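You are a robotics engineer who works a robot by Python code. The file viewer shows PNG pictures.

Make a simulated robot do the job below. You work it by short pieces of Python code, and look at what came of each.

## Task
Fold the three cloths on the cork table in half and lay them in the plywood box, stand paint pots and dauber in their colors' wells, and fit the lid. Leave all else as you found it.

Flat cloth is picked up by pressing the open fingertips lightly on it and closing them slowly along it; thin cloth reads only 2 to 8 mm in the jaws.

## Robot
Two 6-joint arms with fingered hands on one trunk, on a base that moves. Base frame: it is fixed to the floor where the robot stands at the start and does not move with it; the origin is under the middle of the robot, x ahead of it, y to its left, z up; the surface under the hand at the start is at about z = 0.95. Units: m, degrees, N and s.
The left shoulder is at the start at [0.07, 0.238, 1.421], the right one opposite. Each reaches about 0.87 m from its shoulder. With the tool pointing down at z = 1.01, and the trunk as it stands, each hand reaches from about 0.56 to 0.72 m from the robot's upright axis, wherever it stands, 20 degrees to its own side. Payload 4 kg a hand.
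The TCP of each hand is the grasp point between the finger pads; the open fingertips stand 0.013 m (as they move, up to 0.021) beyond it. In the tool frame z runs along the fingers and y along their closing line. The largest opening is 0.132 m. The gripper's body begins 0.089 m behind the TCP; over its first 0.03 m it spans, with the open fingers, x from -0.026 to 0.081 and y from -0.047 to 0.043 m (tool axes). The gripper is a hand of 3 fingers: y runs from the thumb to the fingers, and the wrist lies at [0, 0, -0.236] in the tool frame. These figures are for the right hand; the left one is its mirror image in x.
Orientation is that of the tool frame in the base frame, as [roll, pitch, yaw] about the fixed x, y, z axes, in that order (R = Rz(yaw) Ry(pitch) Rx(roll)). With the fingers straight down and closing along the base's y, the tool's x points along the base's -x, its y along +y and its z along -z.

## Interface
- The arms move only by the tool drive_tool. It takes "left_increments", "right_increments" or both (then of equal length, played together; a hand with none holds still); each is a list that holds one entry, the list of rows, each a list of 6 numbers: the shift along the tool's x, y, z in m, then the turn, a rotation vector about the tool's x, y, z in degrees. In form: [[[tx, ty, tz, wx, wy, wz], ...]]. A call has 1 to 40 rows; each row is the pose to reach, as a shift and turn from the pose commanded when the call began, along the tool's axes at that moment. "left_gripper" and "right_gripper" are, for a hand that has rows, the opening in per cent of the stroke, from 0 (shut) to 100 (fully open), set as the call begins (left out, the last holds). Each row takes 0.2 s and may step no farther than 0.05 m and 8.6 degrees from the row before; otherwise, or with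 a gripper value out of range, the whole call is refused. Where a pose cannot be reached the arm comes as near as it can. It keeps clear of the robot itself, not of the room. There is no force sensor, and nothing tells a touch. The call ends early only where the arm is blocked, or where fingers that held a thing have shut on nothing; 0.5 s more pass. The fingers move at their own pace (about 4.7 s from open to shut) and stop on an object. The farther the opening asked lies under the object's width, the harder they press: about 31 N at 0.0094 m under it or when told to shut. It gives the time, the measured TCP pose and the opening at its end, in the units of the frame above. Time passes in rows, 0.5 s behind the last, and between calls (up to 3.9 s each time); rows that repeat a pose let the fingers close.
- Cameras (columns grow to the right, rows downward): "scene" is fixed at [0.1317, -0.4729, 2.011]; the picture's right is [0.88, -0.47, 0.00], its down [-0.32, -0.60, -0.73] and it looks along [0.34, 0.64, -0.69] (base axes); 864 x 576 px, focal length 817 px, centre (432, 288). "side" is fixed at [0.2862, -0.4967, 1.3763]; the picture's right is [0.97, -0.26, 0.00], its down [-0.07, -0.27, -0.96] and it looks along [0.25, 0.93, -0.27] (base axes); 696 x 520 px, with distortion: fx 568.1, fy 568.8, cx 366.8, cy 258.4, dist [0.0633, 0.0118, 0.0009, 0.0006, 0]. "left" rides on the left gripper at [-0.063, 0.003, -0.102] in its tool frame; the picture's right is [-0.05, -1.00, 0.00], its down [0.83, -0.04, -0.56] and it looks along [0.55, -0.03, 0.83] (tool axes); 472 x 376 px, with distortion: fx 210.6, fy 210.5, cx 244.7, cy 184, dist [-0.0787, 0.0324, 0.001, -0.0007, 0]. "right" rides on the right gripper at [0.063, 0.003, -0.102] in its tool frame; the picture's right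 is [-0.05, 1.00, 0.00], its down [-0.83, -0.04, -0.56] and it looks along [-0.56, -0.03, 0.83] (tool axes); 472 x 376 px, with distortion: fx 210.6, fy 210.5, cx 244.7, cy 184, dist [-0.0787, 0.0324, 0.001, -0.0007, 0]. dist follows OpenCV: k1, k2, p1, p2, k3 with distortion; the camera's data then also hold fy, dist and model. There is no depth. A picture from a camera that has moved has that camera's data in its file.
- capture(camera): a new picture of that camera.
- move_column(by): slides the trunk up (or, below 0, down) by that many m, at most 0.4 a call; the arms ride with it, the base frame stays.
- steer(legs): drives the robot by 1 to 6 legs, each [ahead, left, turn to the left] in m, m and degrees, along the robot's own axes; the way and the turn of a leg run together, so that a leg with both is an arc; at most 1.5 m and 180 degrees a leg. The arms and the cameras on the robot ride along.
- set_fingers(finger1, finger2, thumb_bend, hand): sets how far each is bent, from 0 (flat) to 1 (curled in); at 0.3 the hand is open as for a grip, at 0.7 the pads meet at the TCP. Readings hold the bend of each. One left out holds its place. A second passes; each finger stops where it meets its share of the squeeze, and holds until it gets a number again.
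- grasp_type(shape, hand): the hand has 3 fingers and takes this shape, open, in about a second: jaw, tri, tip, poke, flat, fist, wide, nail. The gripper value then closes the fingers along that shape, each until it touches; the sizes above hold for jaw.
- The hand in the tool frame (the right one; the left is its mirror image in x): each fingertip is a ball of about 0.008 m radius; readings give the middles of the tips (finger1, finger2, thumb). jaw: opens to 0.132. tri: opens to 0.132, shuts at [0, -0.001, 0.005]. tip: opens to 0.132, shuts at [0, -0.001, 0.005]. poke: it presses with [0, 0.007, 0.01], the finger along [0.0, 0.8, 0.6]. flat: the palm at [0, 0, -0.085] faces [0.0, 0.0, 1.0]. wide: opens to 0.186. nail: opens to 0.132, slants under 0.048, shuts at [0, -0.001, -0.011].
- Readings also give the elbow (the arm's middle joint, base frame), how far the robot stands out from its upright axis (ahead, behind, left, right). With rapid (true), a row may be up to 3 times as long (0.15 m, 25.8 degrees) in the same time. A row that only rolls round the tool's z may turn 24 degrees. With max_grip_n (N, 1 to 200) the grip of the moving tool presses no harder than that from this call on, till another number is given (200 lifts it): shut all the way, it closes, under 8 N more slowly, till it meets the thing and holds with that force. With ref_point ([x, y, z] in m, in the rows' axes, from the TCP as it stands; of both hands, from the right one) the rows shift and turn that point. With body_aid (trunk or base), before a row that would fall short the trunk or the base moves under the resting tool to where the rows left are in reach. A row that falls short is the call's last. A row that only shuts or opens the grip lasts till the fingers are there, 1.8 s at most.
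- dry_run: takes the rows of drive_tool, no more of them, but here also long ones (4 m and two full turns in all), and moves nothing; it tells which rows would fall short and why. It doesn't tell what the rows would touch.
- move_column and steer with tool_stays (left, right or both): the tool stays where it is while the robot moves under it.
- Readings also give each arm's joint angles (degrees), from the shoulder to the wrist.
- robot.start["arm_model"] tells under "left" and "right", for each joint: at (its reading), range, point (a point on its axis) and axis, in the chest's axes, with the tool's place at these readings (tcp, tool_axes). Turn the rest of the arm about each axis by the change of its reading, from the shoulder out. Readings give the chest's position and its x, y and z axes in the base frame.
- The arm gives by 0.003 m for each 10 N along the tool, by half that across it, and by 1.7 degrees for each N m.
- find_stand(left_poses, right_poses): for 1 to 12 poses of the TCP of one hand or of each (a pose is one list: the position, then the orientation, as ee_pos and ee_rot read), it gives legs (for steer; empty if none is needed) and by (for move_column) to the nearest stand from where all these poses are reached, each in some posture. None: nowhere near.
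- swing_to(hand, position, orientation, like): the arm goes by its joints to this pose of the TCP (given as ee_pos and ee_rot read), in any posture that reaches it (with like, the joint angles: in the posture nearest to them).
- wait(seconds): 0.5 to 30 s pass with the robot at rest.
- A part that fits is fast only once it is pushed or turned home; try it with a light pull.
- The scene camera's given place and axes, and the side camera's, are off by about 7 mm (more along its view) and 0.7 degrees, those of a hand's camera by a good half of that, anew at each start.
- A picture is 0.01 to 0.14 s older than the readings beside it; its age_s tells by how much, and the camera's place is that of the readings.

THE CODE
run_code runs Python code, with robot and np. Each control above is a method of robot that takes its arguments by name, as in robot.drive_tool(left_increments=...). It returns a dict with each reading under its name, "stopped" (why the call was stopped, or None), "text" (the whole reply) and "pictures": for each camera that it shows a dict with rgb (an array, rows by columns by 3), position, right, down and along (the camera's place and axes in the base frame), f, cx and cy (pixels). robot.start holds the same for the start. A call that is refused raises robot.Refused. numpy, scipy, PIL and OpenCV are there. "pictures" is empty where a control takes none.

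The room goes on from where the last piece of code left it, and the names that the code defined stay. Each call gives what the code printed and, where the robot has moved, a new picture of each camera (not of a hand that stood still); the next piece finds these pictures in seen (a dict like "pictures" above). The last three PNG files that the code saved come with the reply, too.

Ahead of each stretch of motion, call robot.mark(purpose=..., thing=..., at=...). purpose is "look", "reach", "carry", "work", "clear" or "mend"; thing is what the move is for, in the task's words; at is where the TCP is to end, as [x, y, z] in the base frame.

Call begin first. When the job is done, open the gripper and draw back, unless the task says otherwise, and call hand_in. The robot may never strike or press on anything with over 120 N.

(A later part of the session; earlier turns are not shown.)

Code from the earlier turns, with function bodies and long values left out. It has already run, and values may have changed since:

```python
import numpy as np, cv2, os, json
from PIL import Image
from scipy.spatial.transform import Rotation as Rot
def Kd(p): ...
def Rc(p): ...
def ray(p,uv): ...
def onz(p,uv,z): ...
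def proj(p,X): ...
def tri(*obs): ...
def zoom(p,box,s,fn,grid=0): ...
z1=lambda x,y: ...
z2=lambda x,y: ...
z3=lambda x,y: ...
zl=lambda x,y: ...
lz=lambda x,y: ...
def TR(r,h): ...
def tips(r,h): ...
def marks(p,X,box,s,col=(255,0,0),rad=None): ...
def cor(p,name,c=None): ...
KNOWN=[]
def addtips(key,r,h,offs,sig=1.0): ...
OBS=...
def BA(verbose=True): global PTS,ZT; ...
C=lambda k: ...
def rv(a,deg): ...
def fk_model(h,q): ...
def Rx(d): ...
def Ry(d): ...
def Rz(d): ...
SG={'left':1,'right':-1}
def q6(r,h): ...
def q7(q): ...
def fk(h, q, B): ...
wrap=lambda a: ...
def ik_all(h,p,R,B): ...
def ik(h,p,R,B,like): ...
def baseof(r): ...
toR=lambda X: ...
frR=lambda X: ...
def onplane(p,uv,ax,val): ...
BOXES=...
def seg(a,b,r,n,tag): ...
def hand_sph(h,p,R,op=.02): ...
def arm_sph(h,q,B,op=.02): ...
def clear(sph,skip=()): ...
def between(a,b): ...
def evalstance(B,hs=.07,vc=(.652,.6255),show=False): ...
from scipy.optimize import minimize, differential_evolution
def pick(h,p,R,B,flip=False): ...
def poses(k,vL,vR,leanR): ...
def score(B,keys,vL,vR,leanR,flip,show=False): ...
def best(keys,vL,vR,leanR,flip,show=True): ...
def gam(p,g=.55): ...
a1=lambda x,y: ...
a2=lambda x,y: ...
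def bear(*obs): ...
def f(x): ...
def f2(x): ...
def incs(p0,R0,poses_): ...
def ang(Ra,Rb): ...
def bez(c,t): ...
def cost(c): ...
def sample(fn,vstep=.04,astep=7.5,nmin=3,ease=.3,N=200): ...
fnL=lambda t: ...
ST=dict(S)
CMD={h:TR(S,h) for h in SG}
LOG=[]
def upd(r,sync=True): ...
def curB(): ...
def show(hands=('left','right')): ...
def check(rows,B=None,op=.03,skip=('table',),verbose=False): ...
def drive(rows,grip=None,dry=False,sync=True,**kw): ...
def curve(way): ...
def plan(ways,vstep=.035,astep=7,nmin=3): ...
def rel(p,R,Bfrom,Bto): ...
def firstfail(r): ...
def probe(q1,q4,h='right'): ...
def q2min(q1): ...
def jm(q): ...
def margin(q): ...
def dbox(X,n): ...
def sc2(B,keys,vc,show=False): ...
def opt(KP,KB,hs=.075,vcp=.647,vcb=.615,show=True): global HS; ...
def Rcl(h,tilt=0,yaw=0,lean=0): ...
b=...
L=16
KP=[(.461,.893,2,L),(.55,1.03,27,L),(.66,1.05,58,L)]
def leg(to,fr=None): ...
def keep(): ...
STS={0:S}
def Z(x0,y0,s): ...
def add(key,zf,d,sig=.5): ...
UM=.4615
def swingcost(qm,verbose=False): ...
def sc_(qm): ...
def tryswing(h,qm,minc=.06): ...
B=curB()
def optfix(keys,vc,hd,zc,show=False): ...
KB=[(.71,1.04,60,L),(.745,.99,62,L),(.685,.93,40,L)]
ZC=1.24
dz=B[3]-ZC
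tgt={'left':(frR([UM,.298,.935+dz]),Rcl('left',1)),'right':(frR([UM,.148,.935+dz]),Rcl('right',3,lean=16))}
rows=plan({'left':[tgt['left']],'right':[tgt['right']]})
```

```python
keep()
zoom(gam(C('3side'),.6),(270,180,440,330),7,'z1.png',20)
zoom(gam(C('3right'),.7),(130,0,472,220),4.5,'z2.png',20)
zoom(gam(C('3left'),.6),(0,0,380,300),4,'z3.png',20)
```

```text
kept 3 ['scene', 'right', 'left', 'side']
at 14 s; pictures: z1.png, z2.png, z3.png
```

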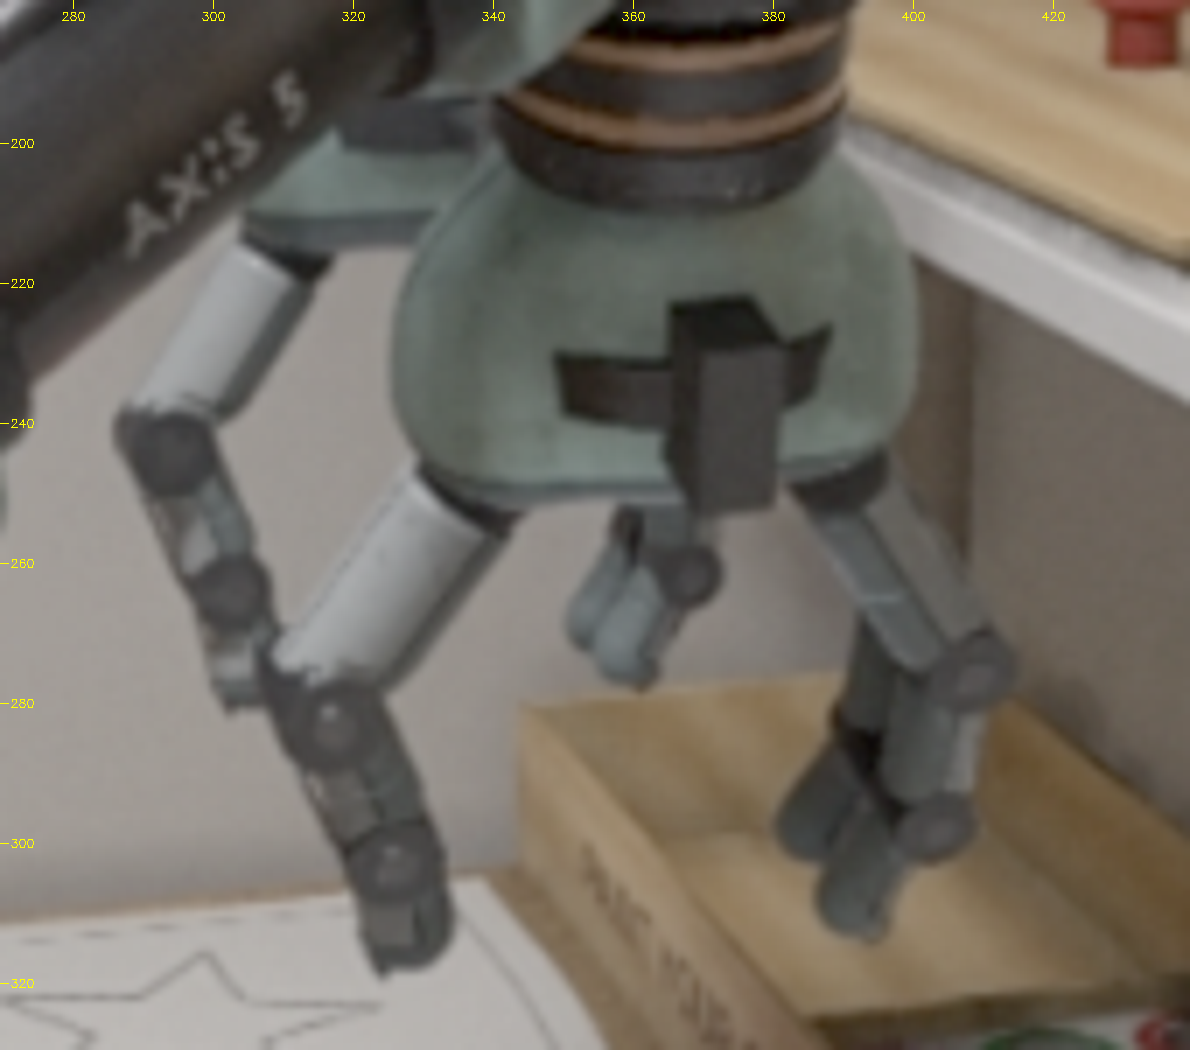

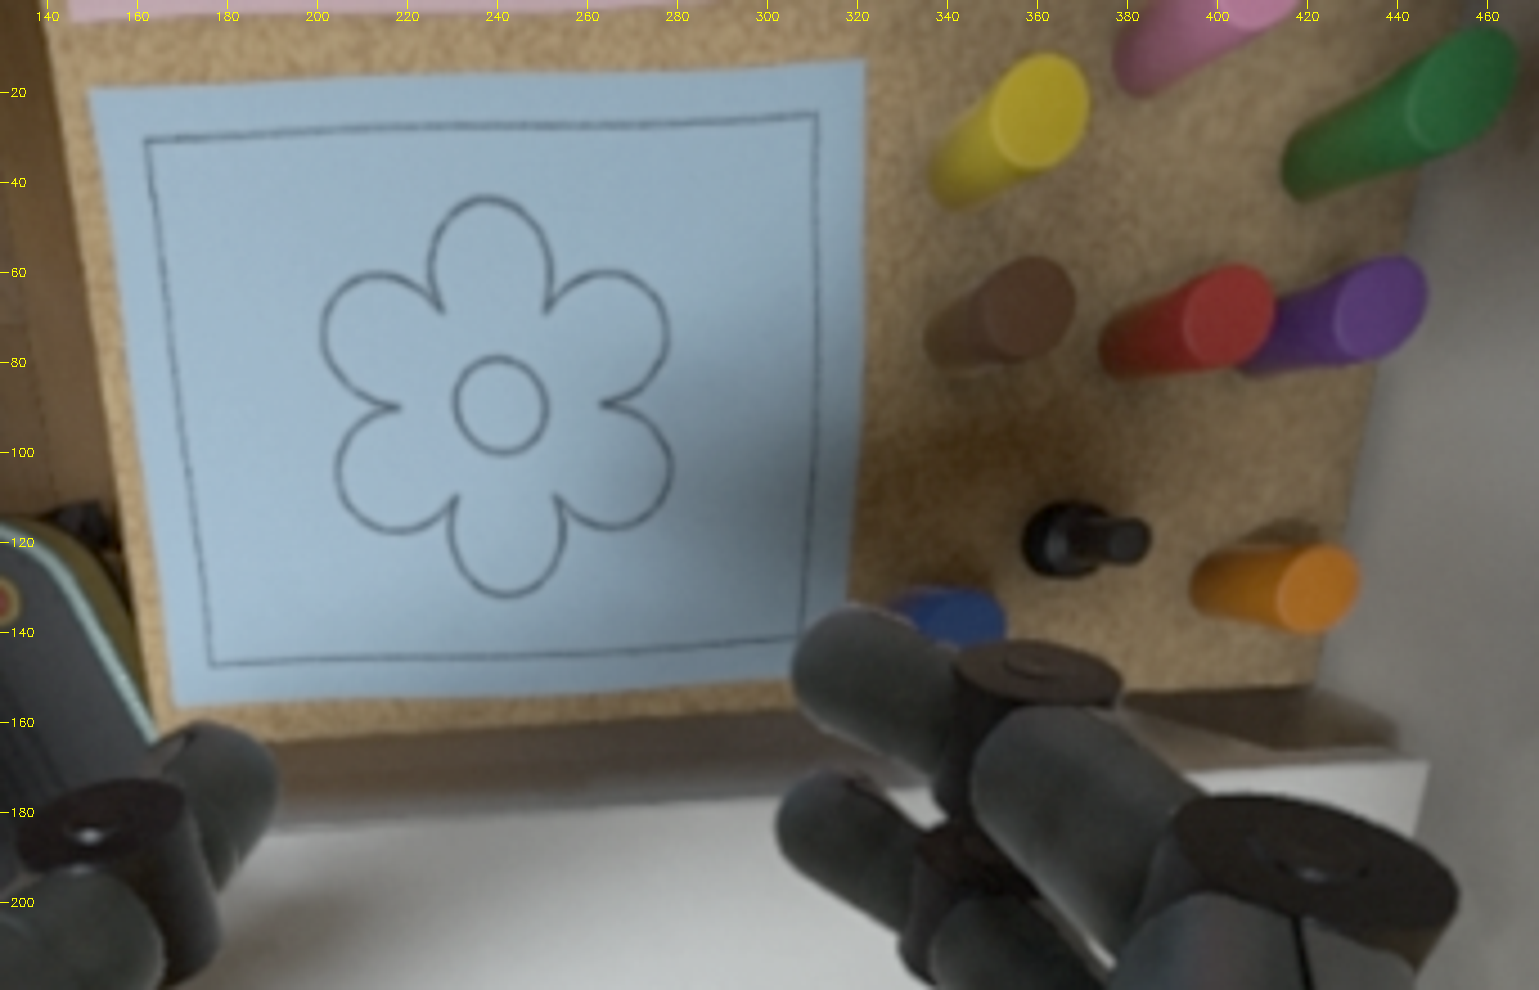

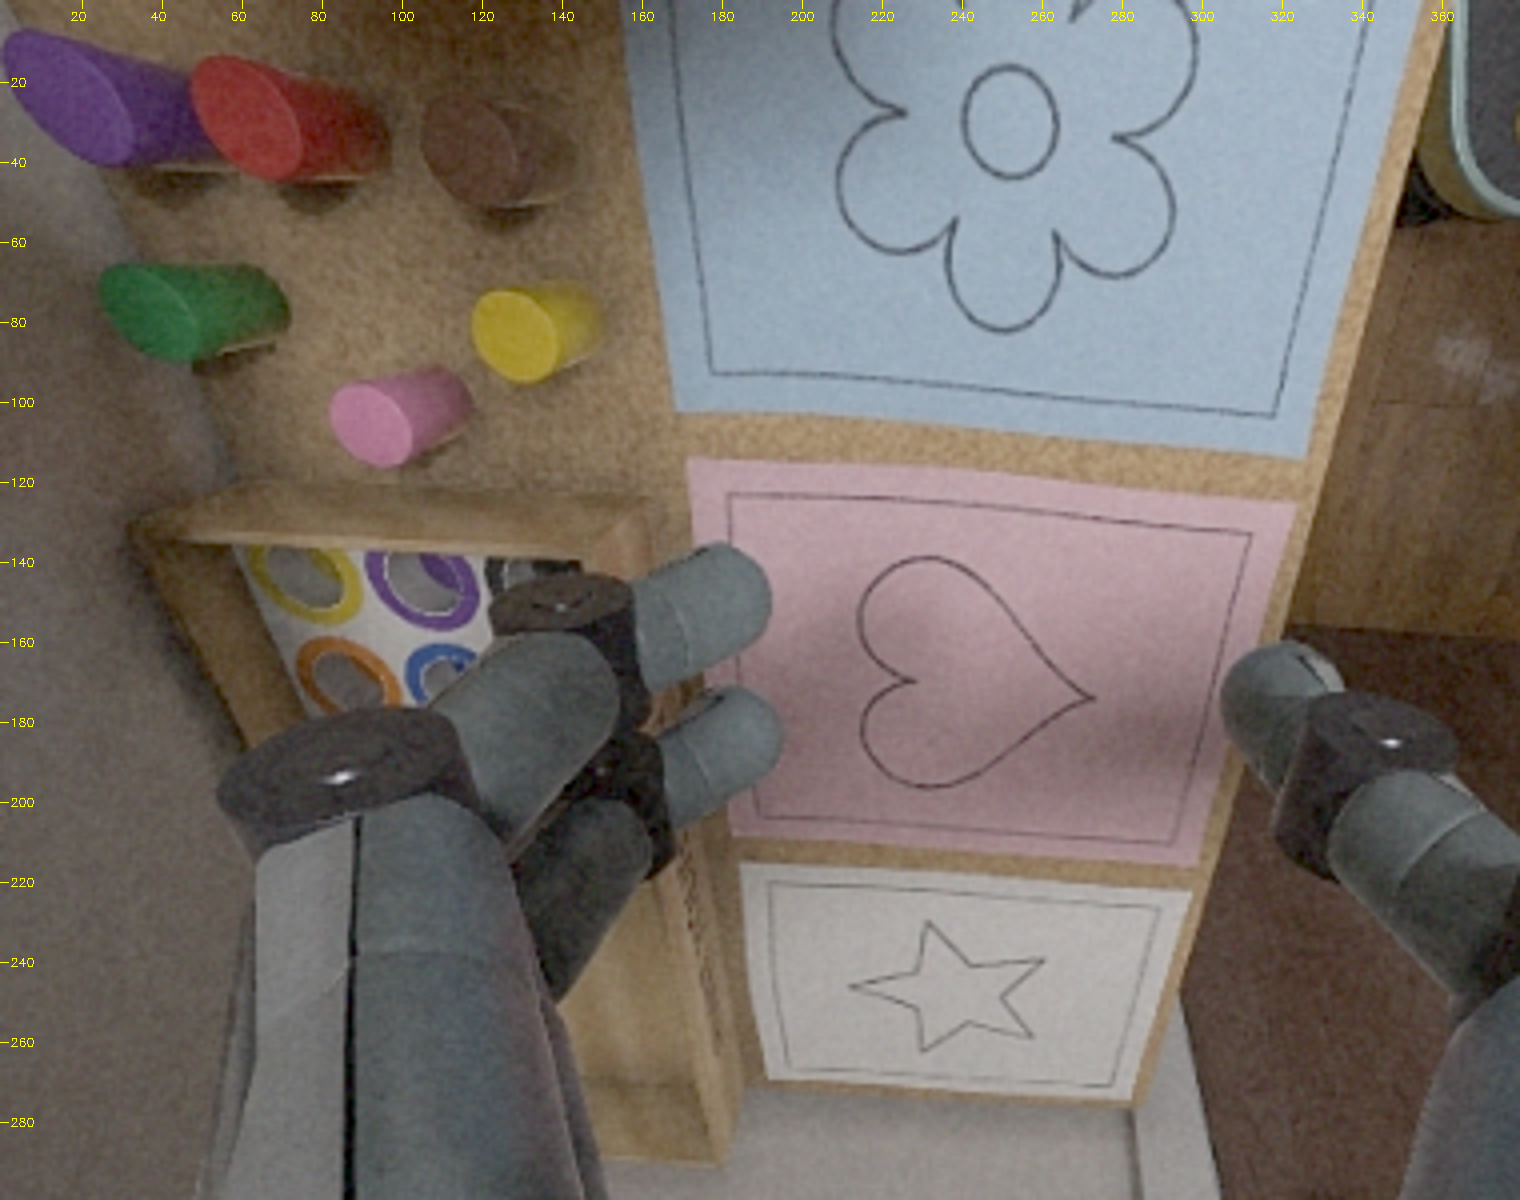

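```python
zr,zl3,zs=Z(130,0,4.5),Z(0,0,4),Z(270,180,7)
add('3right',zr,{'T blue fl':(865,59),'T blue nl':(89,90),'T blue nr':(176,706),'T blue ifl':(817,114),'T blue inl':(146,141),'T fn1':(401,408),'T fn2':(444,314),'T fn3':(546,314),'T fn4':(600,404),'T fn5':(555,494),'T fn6':(458,494),
  'yellow':(1040,111),'brown':(1030,309),'red':(1229,316),'purple':(1380,308),'green':(1463,90),'orange':(1319,588),'dauber':(1129,540)})
add('3left',zl3,{'T blue fl':(676,411),'T blue nl':(1305,459),'T blue ifl':(711,373),'T blue inl':(1276,416),'T fn1':(1113,138),'T fn2':(1056,232),'T fn3':(957,217),'T fn4':(907,113),'T pink fr':(687,457),'T pink nr':(1296,503),
  'T heart tip':(1096,698),'T heart notch':(916,681),'T pink nl':(1197,865),'T white nr':(1192,891),'T white nl':(1133,1098),'T star top':(849,987),'T star r':(929,920),'T star l':(922,1052),'T star br':(1045,959),'T star bl':(1034,1039),
  'T pink fl':(733,835),'T white fr':(741,863),'T white fl':(768,1078),'yellow':(515,335),'pink':(371,424),'green':(146,314),'red':(247,118),'purple':(68,98),'box br top':(130,527),'box nl top':(724,1167)})
add('0scene',z1,{'T pink fl':(551,365),'T white fr':(533,349),'T white fl':(405,174)},.6)
add('0left',zl,{'T blue nr':(1163,469)})
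OBS[:]=[o for o in OBS if not(o[0]=='1scene' and o[1]=='T flower')]
for key,h,zf,d in [('3right','right',zr,{0:(856,668),1:(833,826),2:(220,780)}),('3left','left',zl3,{0:(720,596),1:(733,735),2:(1273,695)})]:
    X=tips(STS[3],h)
    for i,uv in d.items(): KNOWN.append((key,X[i],np.array(zf(*uv)),1.2))
BA(False)
for n in PTS:
    if 'fn' not in n and 'star' not in n: print(n,toR(PTS[n]))
p,R=TR(STS[3],'right'); cs=C('3side')
def ontool(c,uv,p,R,x):
    o=R.T@(c['position']-p); r=R.T@ray(c,uv); return o+r*(x-o[0])/r[0]
for n,uv,x in [('thumb pip',(333,727),-.012),('thumb dip',(394,868),-.012),('thumb base',(465,495),0),('f pip',(978,670),-.024),('f dip',(938,828),-.024),('f base',(845,485),-.012),('palm near',(392,370),0),('palm far',(920,330),0),('box',(738,350),-.04),('box2',(735,510),-.04)]: print(n,ontool(cs,zs(*uv),p,R,x))
```

```text
rms 0.4569882765165688 zt 0.8833124625118325 +- 0.0008658209686638262
scene [ 5.012  -3.4095  0.2558] [0.101  0.0378 0.1322]
side [-0.2102  0.183  -1.671 ] [-0.1684  0.0785 -0.1537]
left [-1.4699  0.8334 -1.3441] [-0.0729 -0.1663 -0.3912]
right [-1.4295  0.5209 -0.1418] [-0.2545 -0.452   0.3703]
T blue fl [0.5861 0.3183 0.8831]
T blue fr [0.5847 0.1187 0.8833]
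T blue ifl [0.5707 0.3033 0.8834]
T blue ifr [0.5692 0.1333 0.8832]
T blue inl [0.3532 0.3054 0.8833]
T blue nl [0.3382 0.3203 0.8838]
T blue nr [0.3359 0.121  0.8836]
T flower [0.4629 0.2178 0.8834]
T heart notch [0.4904 0.434  0.8835]
T heart tip [0.4059 0.4374 0.8835]
T pink fl [0.5857 0.5342 0.8833]
T pink fr [0.5834 0.3362 0.8839]
T pink ifl [0.5708 0.5203 0.8833]
T pink nl [0.3378 0.5375 0.883 ]
T pink nr [0.3364 0.339  0.8833]
T white fl [0.5858 0.7522 0.8832]
T white fr [0.583  0.5536 0.8833]
T white nl [0.3378 0.7544 0.8832]
T white nr [0.3364 0.5564 0.8833]
blue [0.6091 0.1373 0.9288]
box bl top [0.766  0.7558 0.9436]
box br top [0.7705 0.3541 0.9437]
box nl top [0.6015 0.7578 0.9437]
box nr bot [0.6066 0.3594 0.8826]
box nr top [0.604  0.3548 0.9436]
brown [0.6221 0.2344 0.9282]
dauber [0.6628 0.1644 0.9289]
green [0.7414 0.2846 0.9286]
knob [0.6833 0.4348 1.2358]
lid nl [0.5946 0.635  1.2114]
lid nr [0.6018 0.2269 1.2113]
orange [0.7311 0.1471 0.9285]
pink [0.679  0.3167 0.9286]
purple [0.7331 0.2307 0.9284]
red [0.6854 0.2306 0.9284]
shelf nl [0.5924 0.7134 1.199 ]
shelf nr [0.5914 0.1584 1.199 ]
upper shelf [0.5422 0.0917 1.3398]
w blue [0.6907 0.4358 0.9108]
w green [0.6906 0.4883 0.9109]
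w orange [0.7412 0.4366 0.9109]
w pink [0.6406 0.4876 0.9109]
w red [0.7408 0.4881 0.9109]
white table c [0.3137 0.0912 0.9524]
yellow [0.6206 0.2857 0.9285]
thumb pip [-0.012  -0.0583 -0.0515]
thumb dip [-0.012  -0.0476 -0.0196]
thumb base [ 0.     -0.0324 -0.0868]
f pip [-0.024   0.0546 -0.0526]
f dip [-0.024   0.0498 -0.0192]
f base [-0.012   0.0318 -0.0867]
palm near [ 0.     -0.0452 -0.1129]
palm far [ 0.      0.0483 -0.1085]
box [-0.04    0.0008 -0.1327]
box2 [-0.04    0.0019 -0.1029]
at 14 s; pictures: none, as the robot has not moved
```

```python
def hand_sph(h,p,R,op=.0):
    m=-SG[h]; o=[]; T=lambda v:p+R@np.array(v)
    yt=op/2+.008; yd=.024+.385*op; yp=min(.043+.215*op,.062)
    for x,sg in((.012,1),(-.012,1),(0,-1)):
        o+=seg(T([x,sg*yt,.005]),T([x,sg*yd,-.018]),.0088,4,'tip')+seg(T([x,sg*yd,-.018]),T([x,sg*yp,-.048]),.0105,4,'finger')+seg(T([x,sg*yp,-.048]),T([x,sg*.031,-.09]),.012,5,'finger')
    for z in(-.11,-.125): o+=seg(T([0,-.019,z]),T([0,.02,z]),.029,3,'palm')
    o+=seg(T([0,0,-.15]),T([0,0,-.2]),.033,3,'rings')+[(T([m*.064,0,-.105]),.02,'cam'),(T([m*.055,0,-.128]),.012,'cam')]+seg(T([-m*.031,0,-.108]),T([-m*.031,0,-.128]),.012,2,'palm')
    return o
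BOXES.update({'bfront':([.603,.355,.88],[.610,.759,.943]),'bback':([.764,.355,.88],[.772,.759,.943]),'bleft':([.603,.752,.88],[.772,.759,.943]),'bright':([.603,.355,.88],[.772,.362,.943]),
  'br1':([.69,.215,1.10],[.78,.25,1.19]),'br2':([.69,.62,1.10],[.78,.66,1.19])})
robot.mark(purpose='reach',thing='blue cloth',at=[float(v) for v in frR([UM,.223,.935])])
r=robot.move_column(by=float(ZC-ST['chest position'][2])); upd(r); show()
```

```text
t 16.5 stopped None base [-0.1386, -0.0244, 22.7] chest [-0.1367 -0.0227 22.7239  1.24  ]
  left room [0.4614 0.2994 0.9363] z-axis [ 0.014  0.002 -1.   ] y-axis [ 1.    -0.     0.014] open 0.065 q [  64.   -14.7   38.6   -6.6 -102.3   -8.6] tips [[-0.0115, 0.0403, 0.0056], [0.0115, 0.0397, 0.0049], [-0.0004, -0.0423, 0.0042]]
  right room [0.4594 0.1471 0.937 ] z-axis [ 0.047  0.278 -0.959] y-axis [0.999 0.005 0.05 ] open 0.0653 q [  42.1  -17.6   77.3   -0.7 -109.7   30.1] tips [[0.0117, 0.04, 0.0042], [-0.0121, 0.0405, 0.0049], [-0.0007, -0.0415, 0.0049]]
at 16 s; pictures: scene, right, left, side
```

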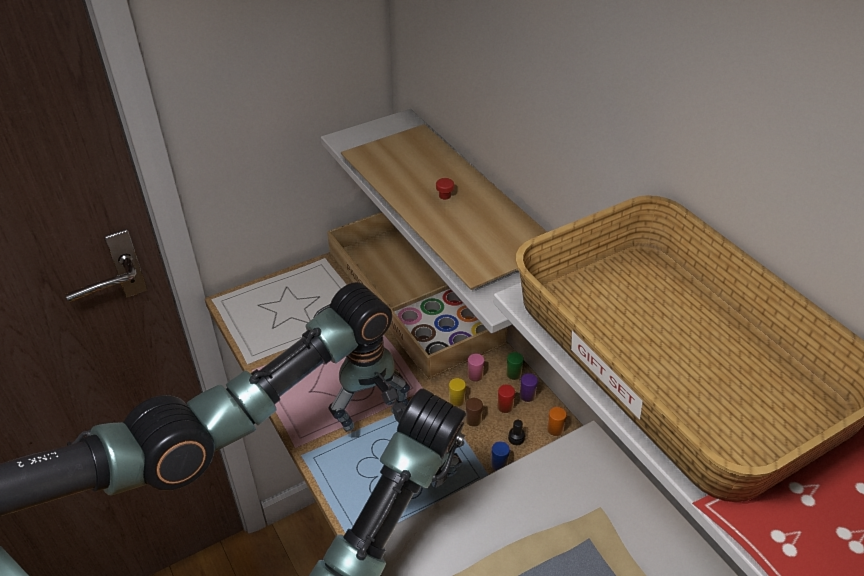

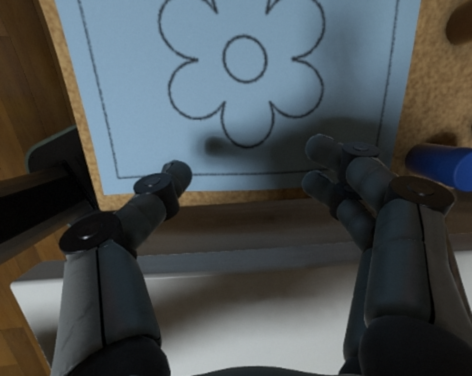

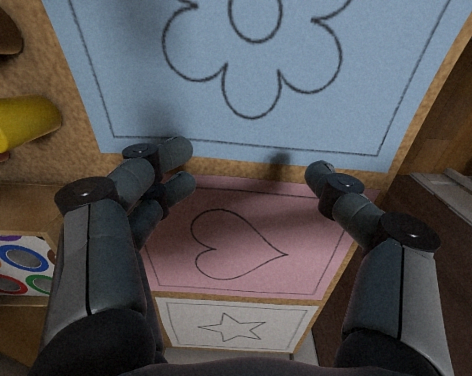

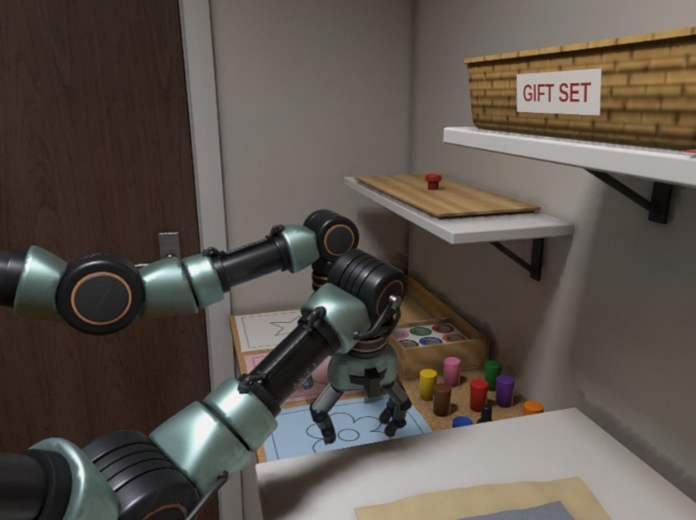

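```python
keep()
a=marks(gam(C('4right')),[PTS[n] for n in PTS if n.startswith('T ')],(60,0,440,240),2)
b=marks(gam(C('4left')),[PTS[n] for n in PTS if n.startswith('T ')],(60,0,440,240),2)
Image.fromarray(np.hstack([a,b])).save('z1.png')
def pinchpose(h,u,v,w,zb,lean=0,wp=None):
    wp=max(w,.018) if wp is None else wp
    def tt(w_): return np.array([-.012 if lean>0 else 0,w_/2+.0075,.005]),np.array([0,-(w_/2+.009),.0044])
    f_,t_=tt(wp); ps=np.linspace(0,15,151); ps=ps[np.argmin([abs((Rcl(h,a,lean=lean)@(f_-t_))[2]) for a in ps])]
    R=Rcl(h,ps,lean=lean); f_,t_=tt(w); m=toR(R@(f_+t_)/2)
    return frR([u-m[0],v,zb-m[2]]),R
for w in(.065,.04,.02,0): p,R=pinchpose('right',.4606,.147,w,.889,16); print(w,toR(p),toR(R[:,2]))
PL,PR=(.4619,.297),(.4606,.147); ZB=.8888
rows=plan({'left':[pinchpose('left',*PL,.065,ZB)],'right':[pinchpose('right',*PR,.065,ZB,16)]},vstep=.012,nmin=5); check(rows,op=.065)
robot.mark(purpose='reach',thing='blue cloth',at=[float(v) for v in frR([UM,.223,.894])])
drive(rows,sync=False); show()
def dev():
    for h in SG:
        p,R=TR(ST,h); print('  ',h,'meas-cmd mm',(toR(p-CMD[h][0])*1000).round(1),'deg',np.degrees(toR(Rot.from_matrix(R@CMD[h][1].T).as_rotvec())).round(1),'tips',toR(tips(ST,h)).round(4).tolist())
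dev()
```

```text
kept 4 ['scene', 'right', 'left', 'side']
Traceback (most recent call last):
  File "code35", line 3, in <module>
    a=marks(gam(C('4right')),[PTS[n] for n in PTS if n.startswith('T ')],(60,0,440,240),2)
  File "code4", line 12, in marks
    cv2.circle(c,(int(cx),int(cy)),int(rr),col,1)
    ~~~~~~~~~~^^^^^^^^^^^^^^^^^^^^^^^^^^^^^^^^^^^
cv2.error: OpenCV(4.12.0) :-1: error: (-5:Bad argument) in function 'circle'
> Overload resolution failed:
>  - Can't parse 'center'. Sequence item with index 0 has a wrong type
>  - Can't parse 'center'. Sequence item with index 0 has a wrong type
at 16 s; pictures: none, as the robot has not moved
```

```python
def marks(p,X,box,s,col=(255,0,0),rad=None):
    x0,y0,x1,y1=box
    c=np.array(Image.fromarray(p['rgb'][y0:y1,x0:x1]).resize((int((x1-x0)*s),int((y1-y0)*s)),Image.BICUBIC))
    X=np.atleast_2d(X)
    for x,u in zip(X,proj(p,X)):
        d=np.dot(x-p['position'],p['along'])
        if d<=0 or np.abs(u).max()>3000 or np.linalg.norm(x-p['position'])/d>2: continue
        cx,cy=(u[0]-x0+.5)*s,(u[1]-y0+.5)*s
        rr=3 if rad is None else rad*p['f']/d*s
        cv2.circle(c,(int(cx),int(cy)),int(rr),col,1)
    return c
a=marks(gam(C('4right')),[PTS[n] for n in PTS if n.startswith('T ')],(60,0,440,240),2)
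b=marks(gam(C('4left')),[PTS[n] for n in PTS if n.startswith('T ')],(60,0,440,240),2)
Image.fromarray(np.hstack([a,b])).save('z1.png')
def pinchpose(h,u,v,w,zb,lean=0,wp=None):
    wp=max(w,.018) if wp is None else wp
    def tt(w_): return np.array([-.012 if lean>0 else 0,w_/2+.0075,.005]),np.array([0,-(w_/2+.009),.0044])
    f_,t_=tt(wp); ps=np.linspace(0,15,151); ps=ps[np.argmin([abs((Rcl(h,a,lean=lean)@(f_-t_))[2]) for a in ps])]
    R=Rcl(h,ps,lean=lean); f_,t_=tt(w); m=toR(R@(f_+t_)/2)
    return frR([u-m[0],v,zb-m[2]]),R
for w in(.065,.04,.02,0): p,R=pinchpose('right',.4606,.147,w,.889,16); print(w,toR(p),toR(R[:,2]))
def dev():
    for h in SG:
        p,R=TR(ST,h); print('  ',h,'meas-cmd mm',(toR(p-CMD[h][0])*1000).round(1),'deg',np.degrees(toR(Rot.from_matrix(R@CMD[h][1].T).as_rotvec())).round(1),'tips',toR(tips(ST,h)).round(4).tolist())
```

```text
0.065 [0.4611 0.147  0.8952] [ 0.0453  0.2756 -0.9602]
0.04 [0.4609 0.147  0.8952] [ 0.0654  0.2756 -0.959 ]
0.02 [0.4607 0.147  0.8952] [ 0.1021  0.2756 -0.9558]
0 [0.4607 0.147  0.8952] [ 0.1072  0.2756 -0.9553]
at 16 s; pictures: z1.png
```

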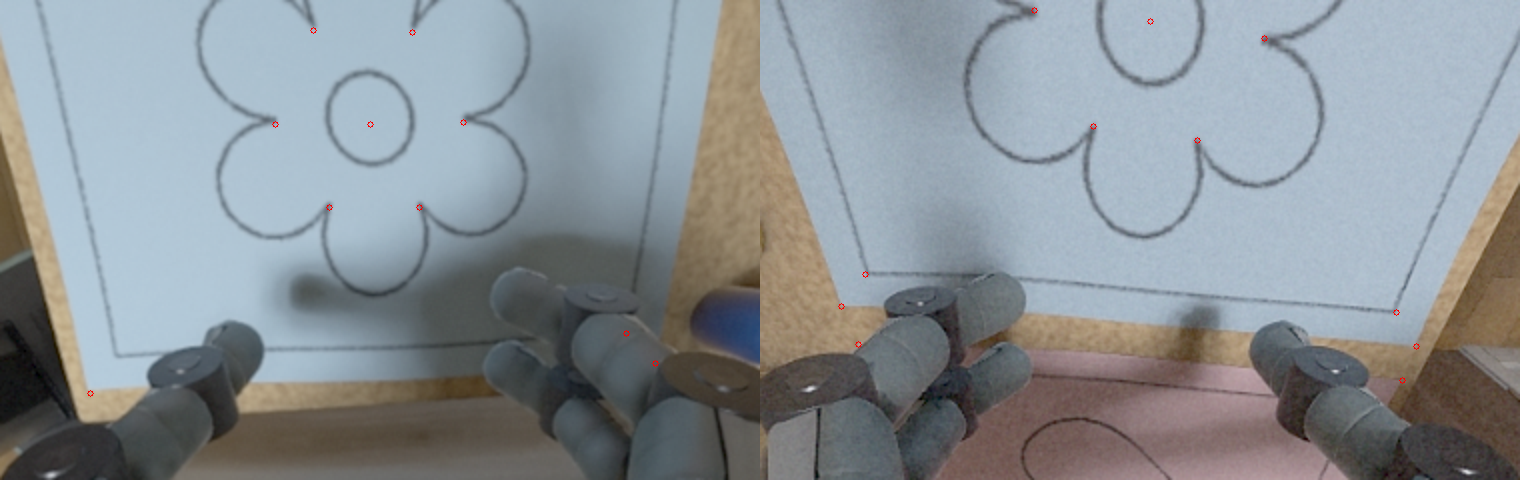

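```python
PL,PR=(.4619,.297),(.4606,.147); ZB=.8888
rows=plan({'left':[pinchpose('left',*PL,.065,ZB)],'right':[pinchpose('right',*PR,.065,ZB,16)]},vstep=.012,nmin=5); check(rows,op=.065)
robot.mark(purpose='reach',thing='blue cloth',at=[float(v) for v in frR([UM,.223,.894])])
drive(rows,sync=False); show(); dev()
```

```text
rows 6 {'left': [(0.0835, 'bfront', 'finger', 5), (8.3, 0, array([  64.,  -15.,   38.,   -7., -102.,   -9.]))], 'right': [(0.013, 'white', 'finger', 5), (0.7, 4, array([  39.,  -17.,   74.,   -1., -104.,   29.]))]} between (0.0158, 'cam', 'cam', 5)
t 18.2 stopped None base [-0.1386, -0.0244, 22.7] chest [-0.1377 -0.0231 22.7239  1.2401]
  left room [0.4634 0.2975 0.8944] z-axis [ 0.007 -0.005 -1.   ] y-axis [1.    0.    0.007] open 0.0647 q [ 64.8 -14.2  29.4  -5.7 -94.4  -7.9] tips [[-0.0115, 0.0403, 0.0056], [0.0115, 0.0397, 0.0049], [-0.0004, -0.0423, 0.0042]]
  right room [0.4608 0.1462 0.8968] z-axis [ 0.045  0.277 -0.96 ] y-axis [ 0.999 -0.004  0.045] open 0.0642 q [  39.5  -16.7   74.1   -0.2 -104.2   29.7] tips [[0.0117, 0.04, 0.0042], [-0.0121, 0.0405, 0.0049], [0.0, -0.0411, 0.0045]]
   left meas-cmd mm [0.7 0.5 0.9] deg [-0.3 -0.   0. ] tips [[0.5037, 0.2859, 0.8891], [0.5031, 0.3089, 0.8897], [0.4211, 0.297, 0.8899]]
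   right meas-cmd mm [-0.2 -0.8  1.8] deg [ 0.1  0.1 -0.2] tips [[0.5009, 0.1585, 0.8978], [0.5016, 0.1358, 0.8906], [0.42, 0.1477, 0.8906]]
at 18 s; pictures: scene, right, left, side
```

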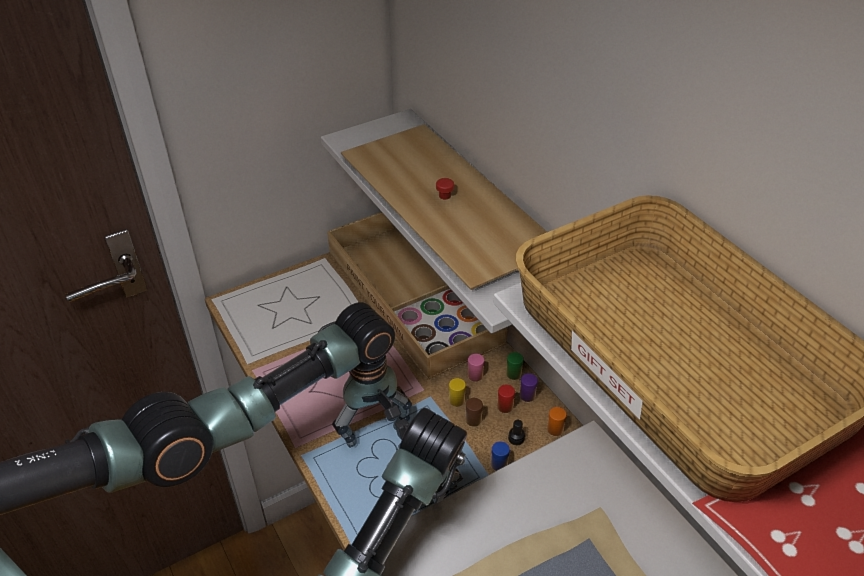

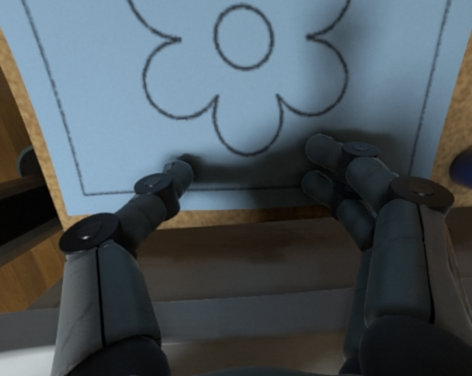

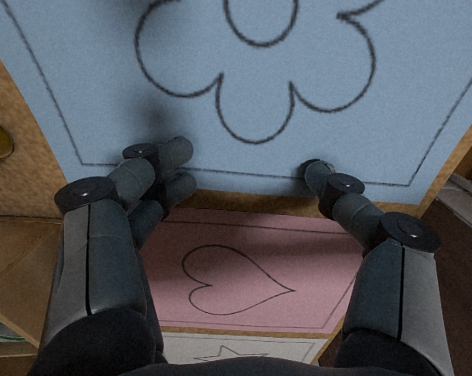

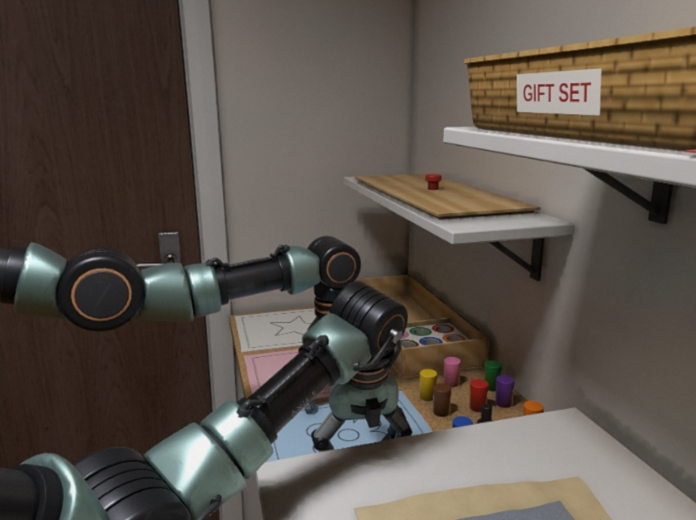

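```python
def closerows(PL,PR,zl_,zr_,w0=.065,n=14):
    rows={'left':[],'right':[]}
    for i in range(1,n+1):
        w=max(0,w0-.028*.2*i)
        rows['left'].append(pinchpose('left',*PL,w,zl_)); rows['right'].append(pinchpose('right',*PR,w,zr_,16))
    return rows
robot.mark(purpose='work',thing='blue cloth',at=[float(v) for v in frR([UM,.223,.894])])
drive(closerows((.4613,.297),PR,.888,.8887),{'left':0,'right':0},sync=False); show(); dev()
```

```text
t 21.5 stopped None base [-0.1385, -0.0244, 22.7] chest [-0.1368 -0.0234 22.7186  1.24  ]
  left room [0.4638 0.2971 0.8949] z-axis [ 0.023 -0.002 -1.   ] y-axis [1.    0.002 0.023] open 0.0224 q [ 62.9 -14.4  33.3  -6.3 -95.4  -8.1] tips [[-0.0123, 0.0063, 0.005], [0.0121, 0.0037, 0.0053], [0.0002, -0.0327, 0.0041]]
  right room [0.465  0.146  0.8996] z-axis [ 0.09   0.276 -0.957] y-axis [ 0.996 -0.004  0.092] open 0.0289 q [  38.5  -17.5   76.1   -2.5 -103.1   28.5] tips [[0.0123, 0.0016, 0.0065], [-0.0114, 0.0141, 0.0074], [0.0001, -0.0429, 0.0042]]
   left meas-cmd mm [1.9 0.1 2.2] deg [-0.1 -0.3  0.1] tips [[0.4703, 0.2848, 0.8901], [0.4676, 0.3092, 0.8897], [0.4313, 0.2973, 0.8901]]
   right meas-cmd mm [ 4.4 -1.   4.7] deg [ 0.1  1.1 -0.2] tips [[0.4669, 0.1596, 0.8969], [0.48, 0.137, 0.8907], [0.4227, 0.1474, 0.8917]]
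at 22 s; pictures: scene, right, left, side
```

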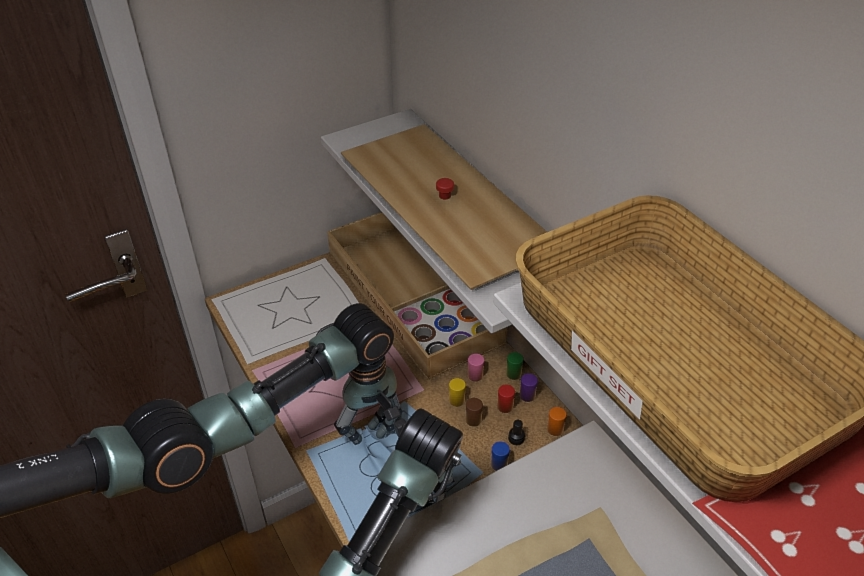

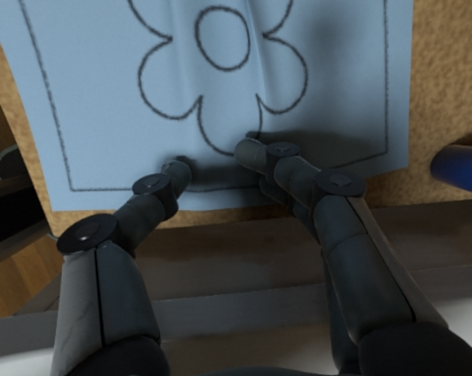

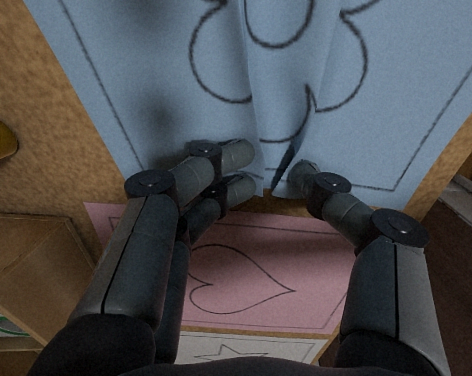

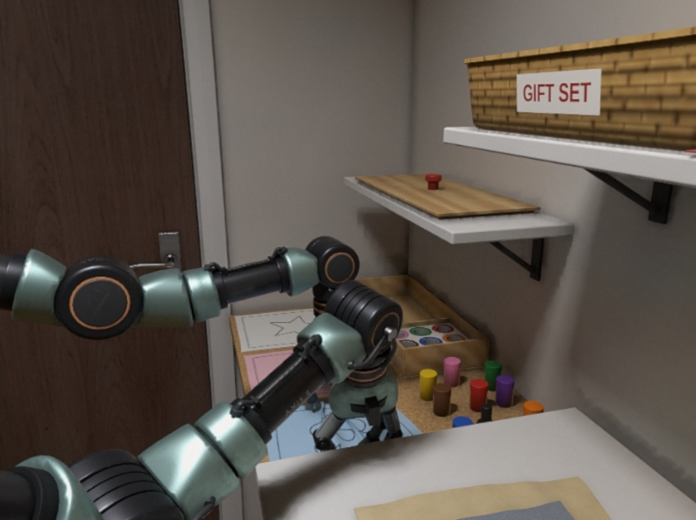

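```python
keep()
zoom(gam(C('5right'),.6),(100,0,400,260),4,'z1.png',20)
zoom(gam(C('5left'),.6),(120,0,420,260),4,'z2.png',20)
zoom(gam(C('5side'),.6),(260,360,450,470),7,'z3.png',20)
print(ST['left_bend'],ST['right_bend'],LOG[-1]['text'])
```

```text
kept 5 ['scene', 'right', 'left', 'side']
[0.7, 0.72, 0.55] [0.72, 0.65, 0.5] time: 21.5
left_ee_pos: [0.451, 0.3163, 0.8949]
left_ee_rot: [178.7, 0.1, 92.5]
left_opening: 0.0224
left_shape: jaw
left_bend: [0.7, 0.72, 0.55]
left_fingertips: [[-0.0123, 0.0063, 0.005], [0.0121, 0.0037, 0.0053], [0.0002, -0.0327, 0.0041]]
left_joint angles: [62.9, -14.4, 0.0, 33.3, -6.3, -95.4, -8.1]
left_elbow: [0.131, 0.261, 1.125]
right_ee_pos: [0.4585, 0.1653, 0.8996]
right_ee_rot: [174.5, -16.0, 93.7]
right_opening: 0.0289
right_shape: jaw
right_bend: [0.72, 0.65, 0.5]
right_fingertips: [[0.0123, 0.0016, 0.0065], [-0.0114, 0.0141, 0.0074], [0.0001, -0.0429, 0.0042]]
right_joint angles: [38.5, -17.5, 0.0, 76.1, -2.5, -103.1, 28.5]
right_elbow: [0.176, -0.045, 1.02]
left joints allow a turn about the tool's z of: [160.0, -180.0]
right joints allow a turn about the tool's z of: [140.0, -200.0]
trunk travel left (down, up): [-0.686, 0.254]
robot x, y, heading: [-0.1385, -0.0244, 22.7]
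stands out: [0.73, 0.26, 0.3, 0.31]
chest position: [-0.1368, -0.0234, 1.24]
chest axes: [[0.9224, 0.3862, -0.0029], [-0.3862, 0.9224, 0.0005], [0.0028, 0.0006, 1.0]]
at 22 s; pictures: z1.png, z2.png, z3.png
```

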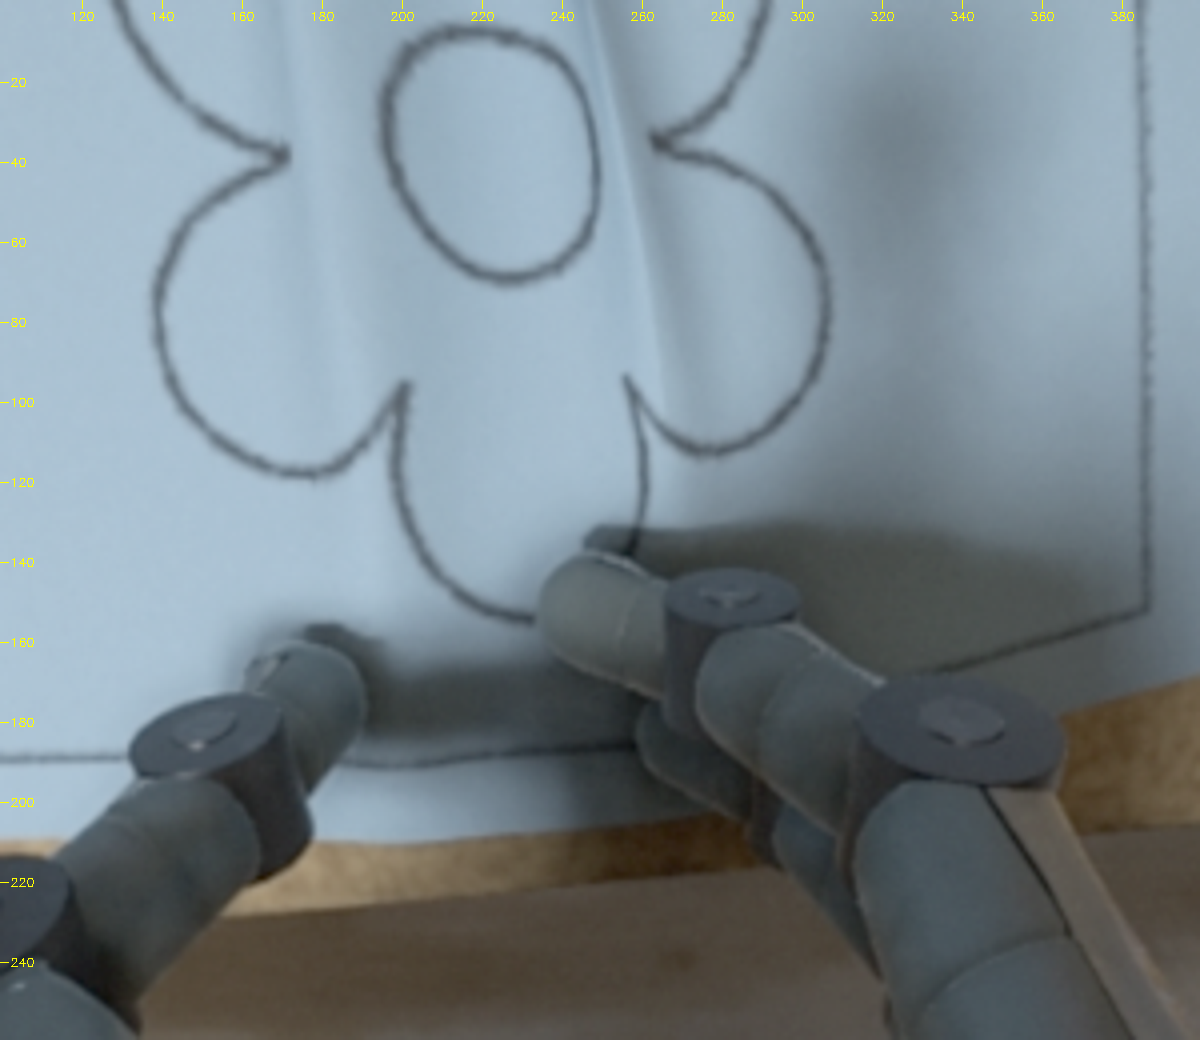

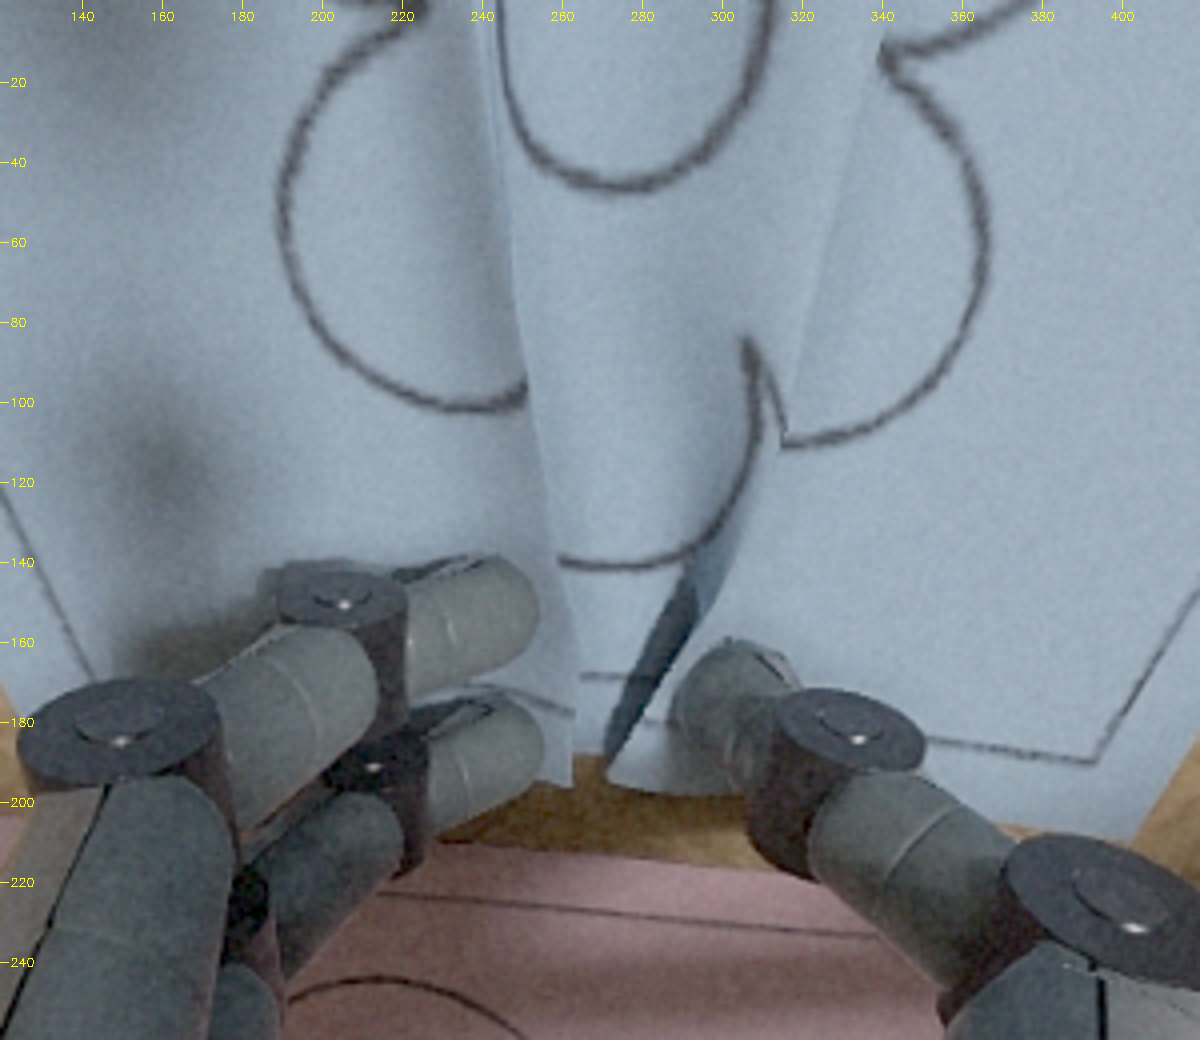

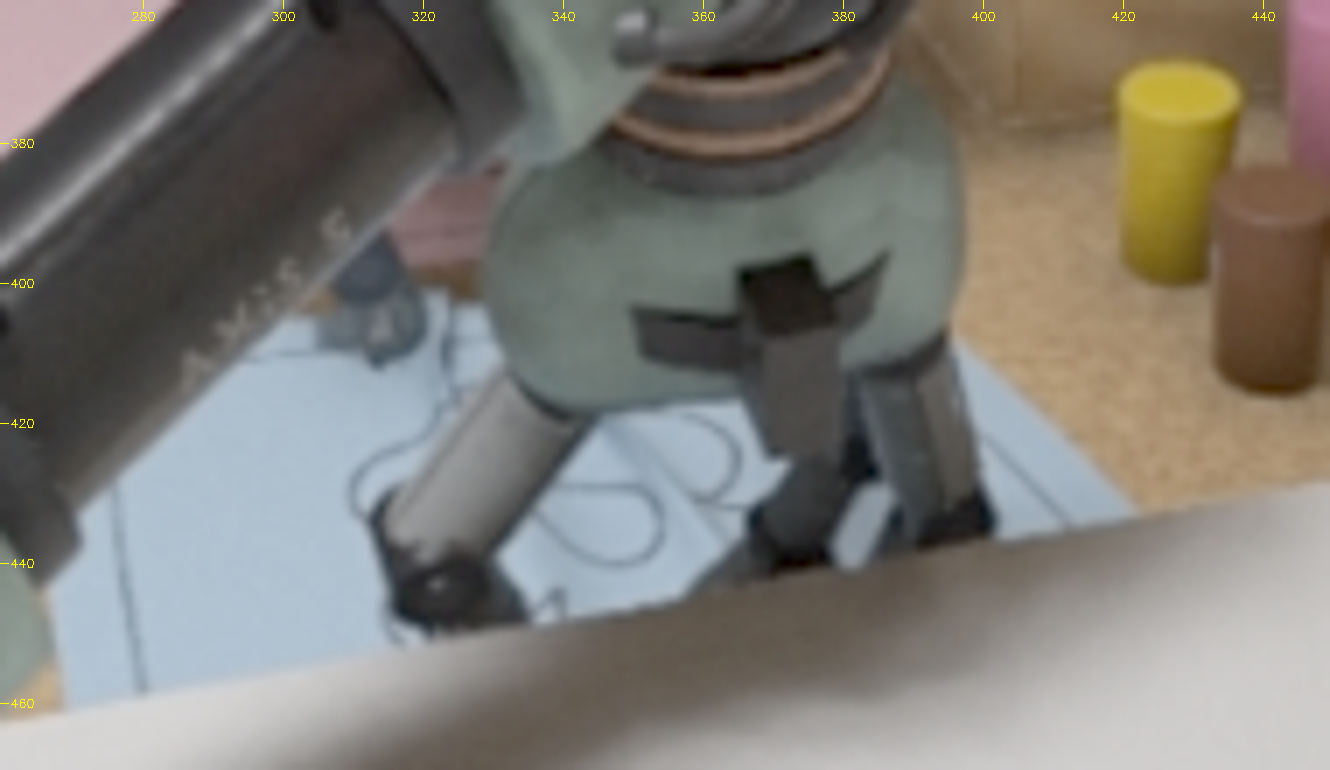

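```python
cr,cl=C('5right'),C('5left'); zr=Z(100,0,4); zl5=Z(120,0,4)
print('right: far inner corner',toR(onz(cr,zr(1148,608),ZT)),'was',toR(PTS['T blue ifr']))
print('right: near inner corner',toR(onz(cr,(71,189),ZT)),'was ~0.351 .136')
print('left: near inner',toR(onz(cl,zl5(1095,762),ZT)),'was',toR(PTS['T blue inl']))
print('left: far inner',toR(onz(cl,(146,173),ZT)),toR(onz(cl,zl5(90,670),ZT)),'was',toR(PTS['T blue ifl']))
for n,a,b in [('fn1',zr(290,155),zl5(880,60)),('fn4',zr(650,143),zl5(428,8))]:
    print(n,toR(tri((cr,a),(cl,b))[0]),toR(PTS['T '+n]))
print('fn6',toR(onz(cr,zr(405,380),ZT)),'fn5',toR(onz(cr,zr(626,373),ZT)),toR(PTS['T fn6']),toR(PTS['T fn5']))
print('left edge folds',[toR(onz(cl,zl5(*a),ZT)) for a in[(572,785),(607,775),(580,752)]])
zoom(gam(C('5scene'),.7),(290,380,500,550),6,'z1.png',20)
```

```text
right: far inner corner [0.562  0.1501 0.8833] was [0.5692 0.1333 0.8832]
right: near inner corner [0.3509 0.1413 0.8833] was ~0.351 .136
left: near inner [0.3644 0.3083 0.8833] was [0.3532 0.3054 0.8833]
left: far inner [0.529  0.3071 0.8833] [0.5307 0.3029 0.8833] was [0.5707 0.3033 0.8834]
fn1 [0.4303 0.2201 0.8883] [0.4285 0.2196 0.8829]
fn4 [0.4774 0.219  0.8896] [0.4971 0.2171 0.8834]
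fn6 [0.4417 0.1917 0.8833] fn5 [0.4739 0.1908 0.8833] [0.4457 0.1896 0.883 ] [0.4799 0.1879 0.8831]
left edge folds [array([0.4519, 0.3196, 0.8833]), array([0.4463, 0.3171, 0.8833]), array([0.4513, 0.3128, 0.8833])]
at 22 s; pictures: z1.png
```

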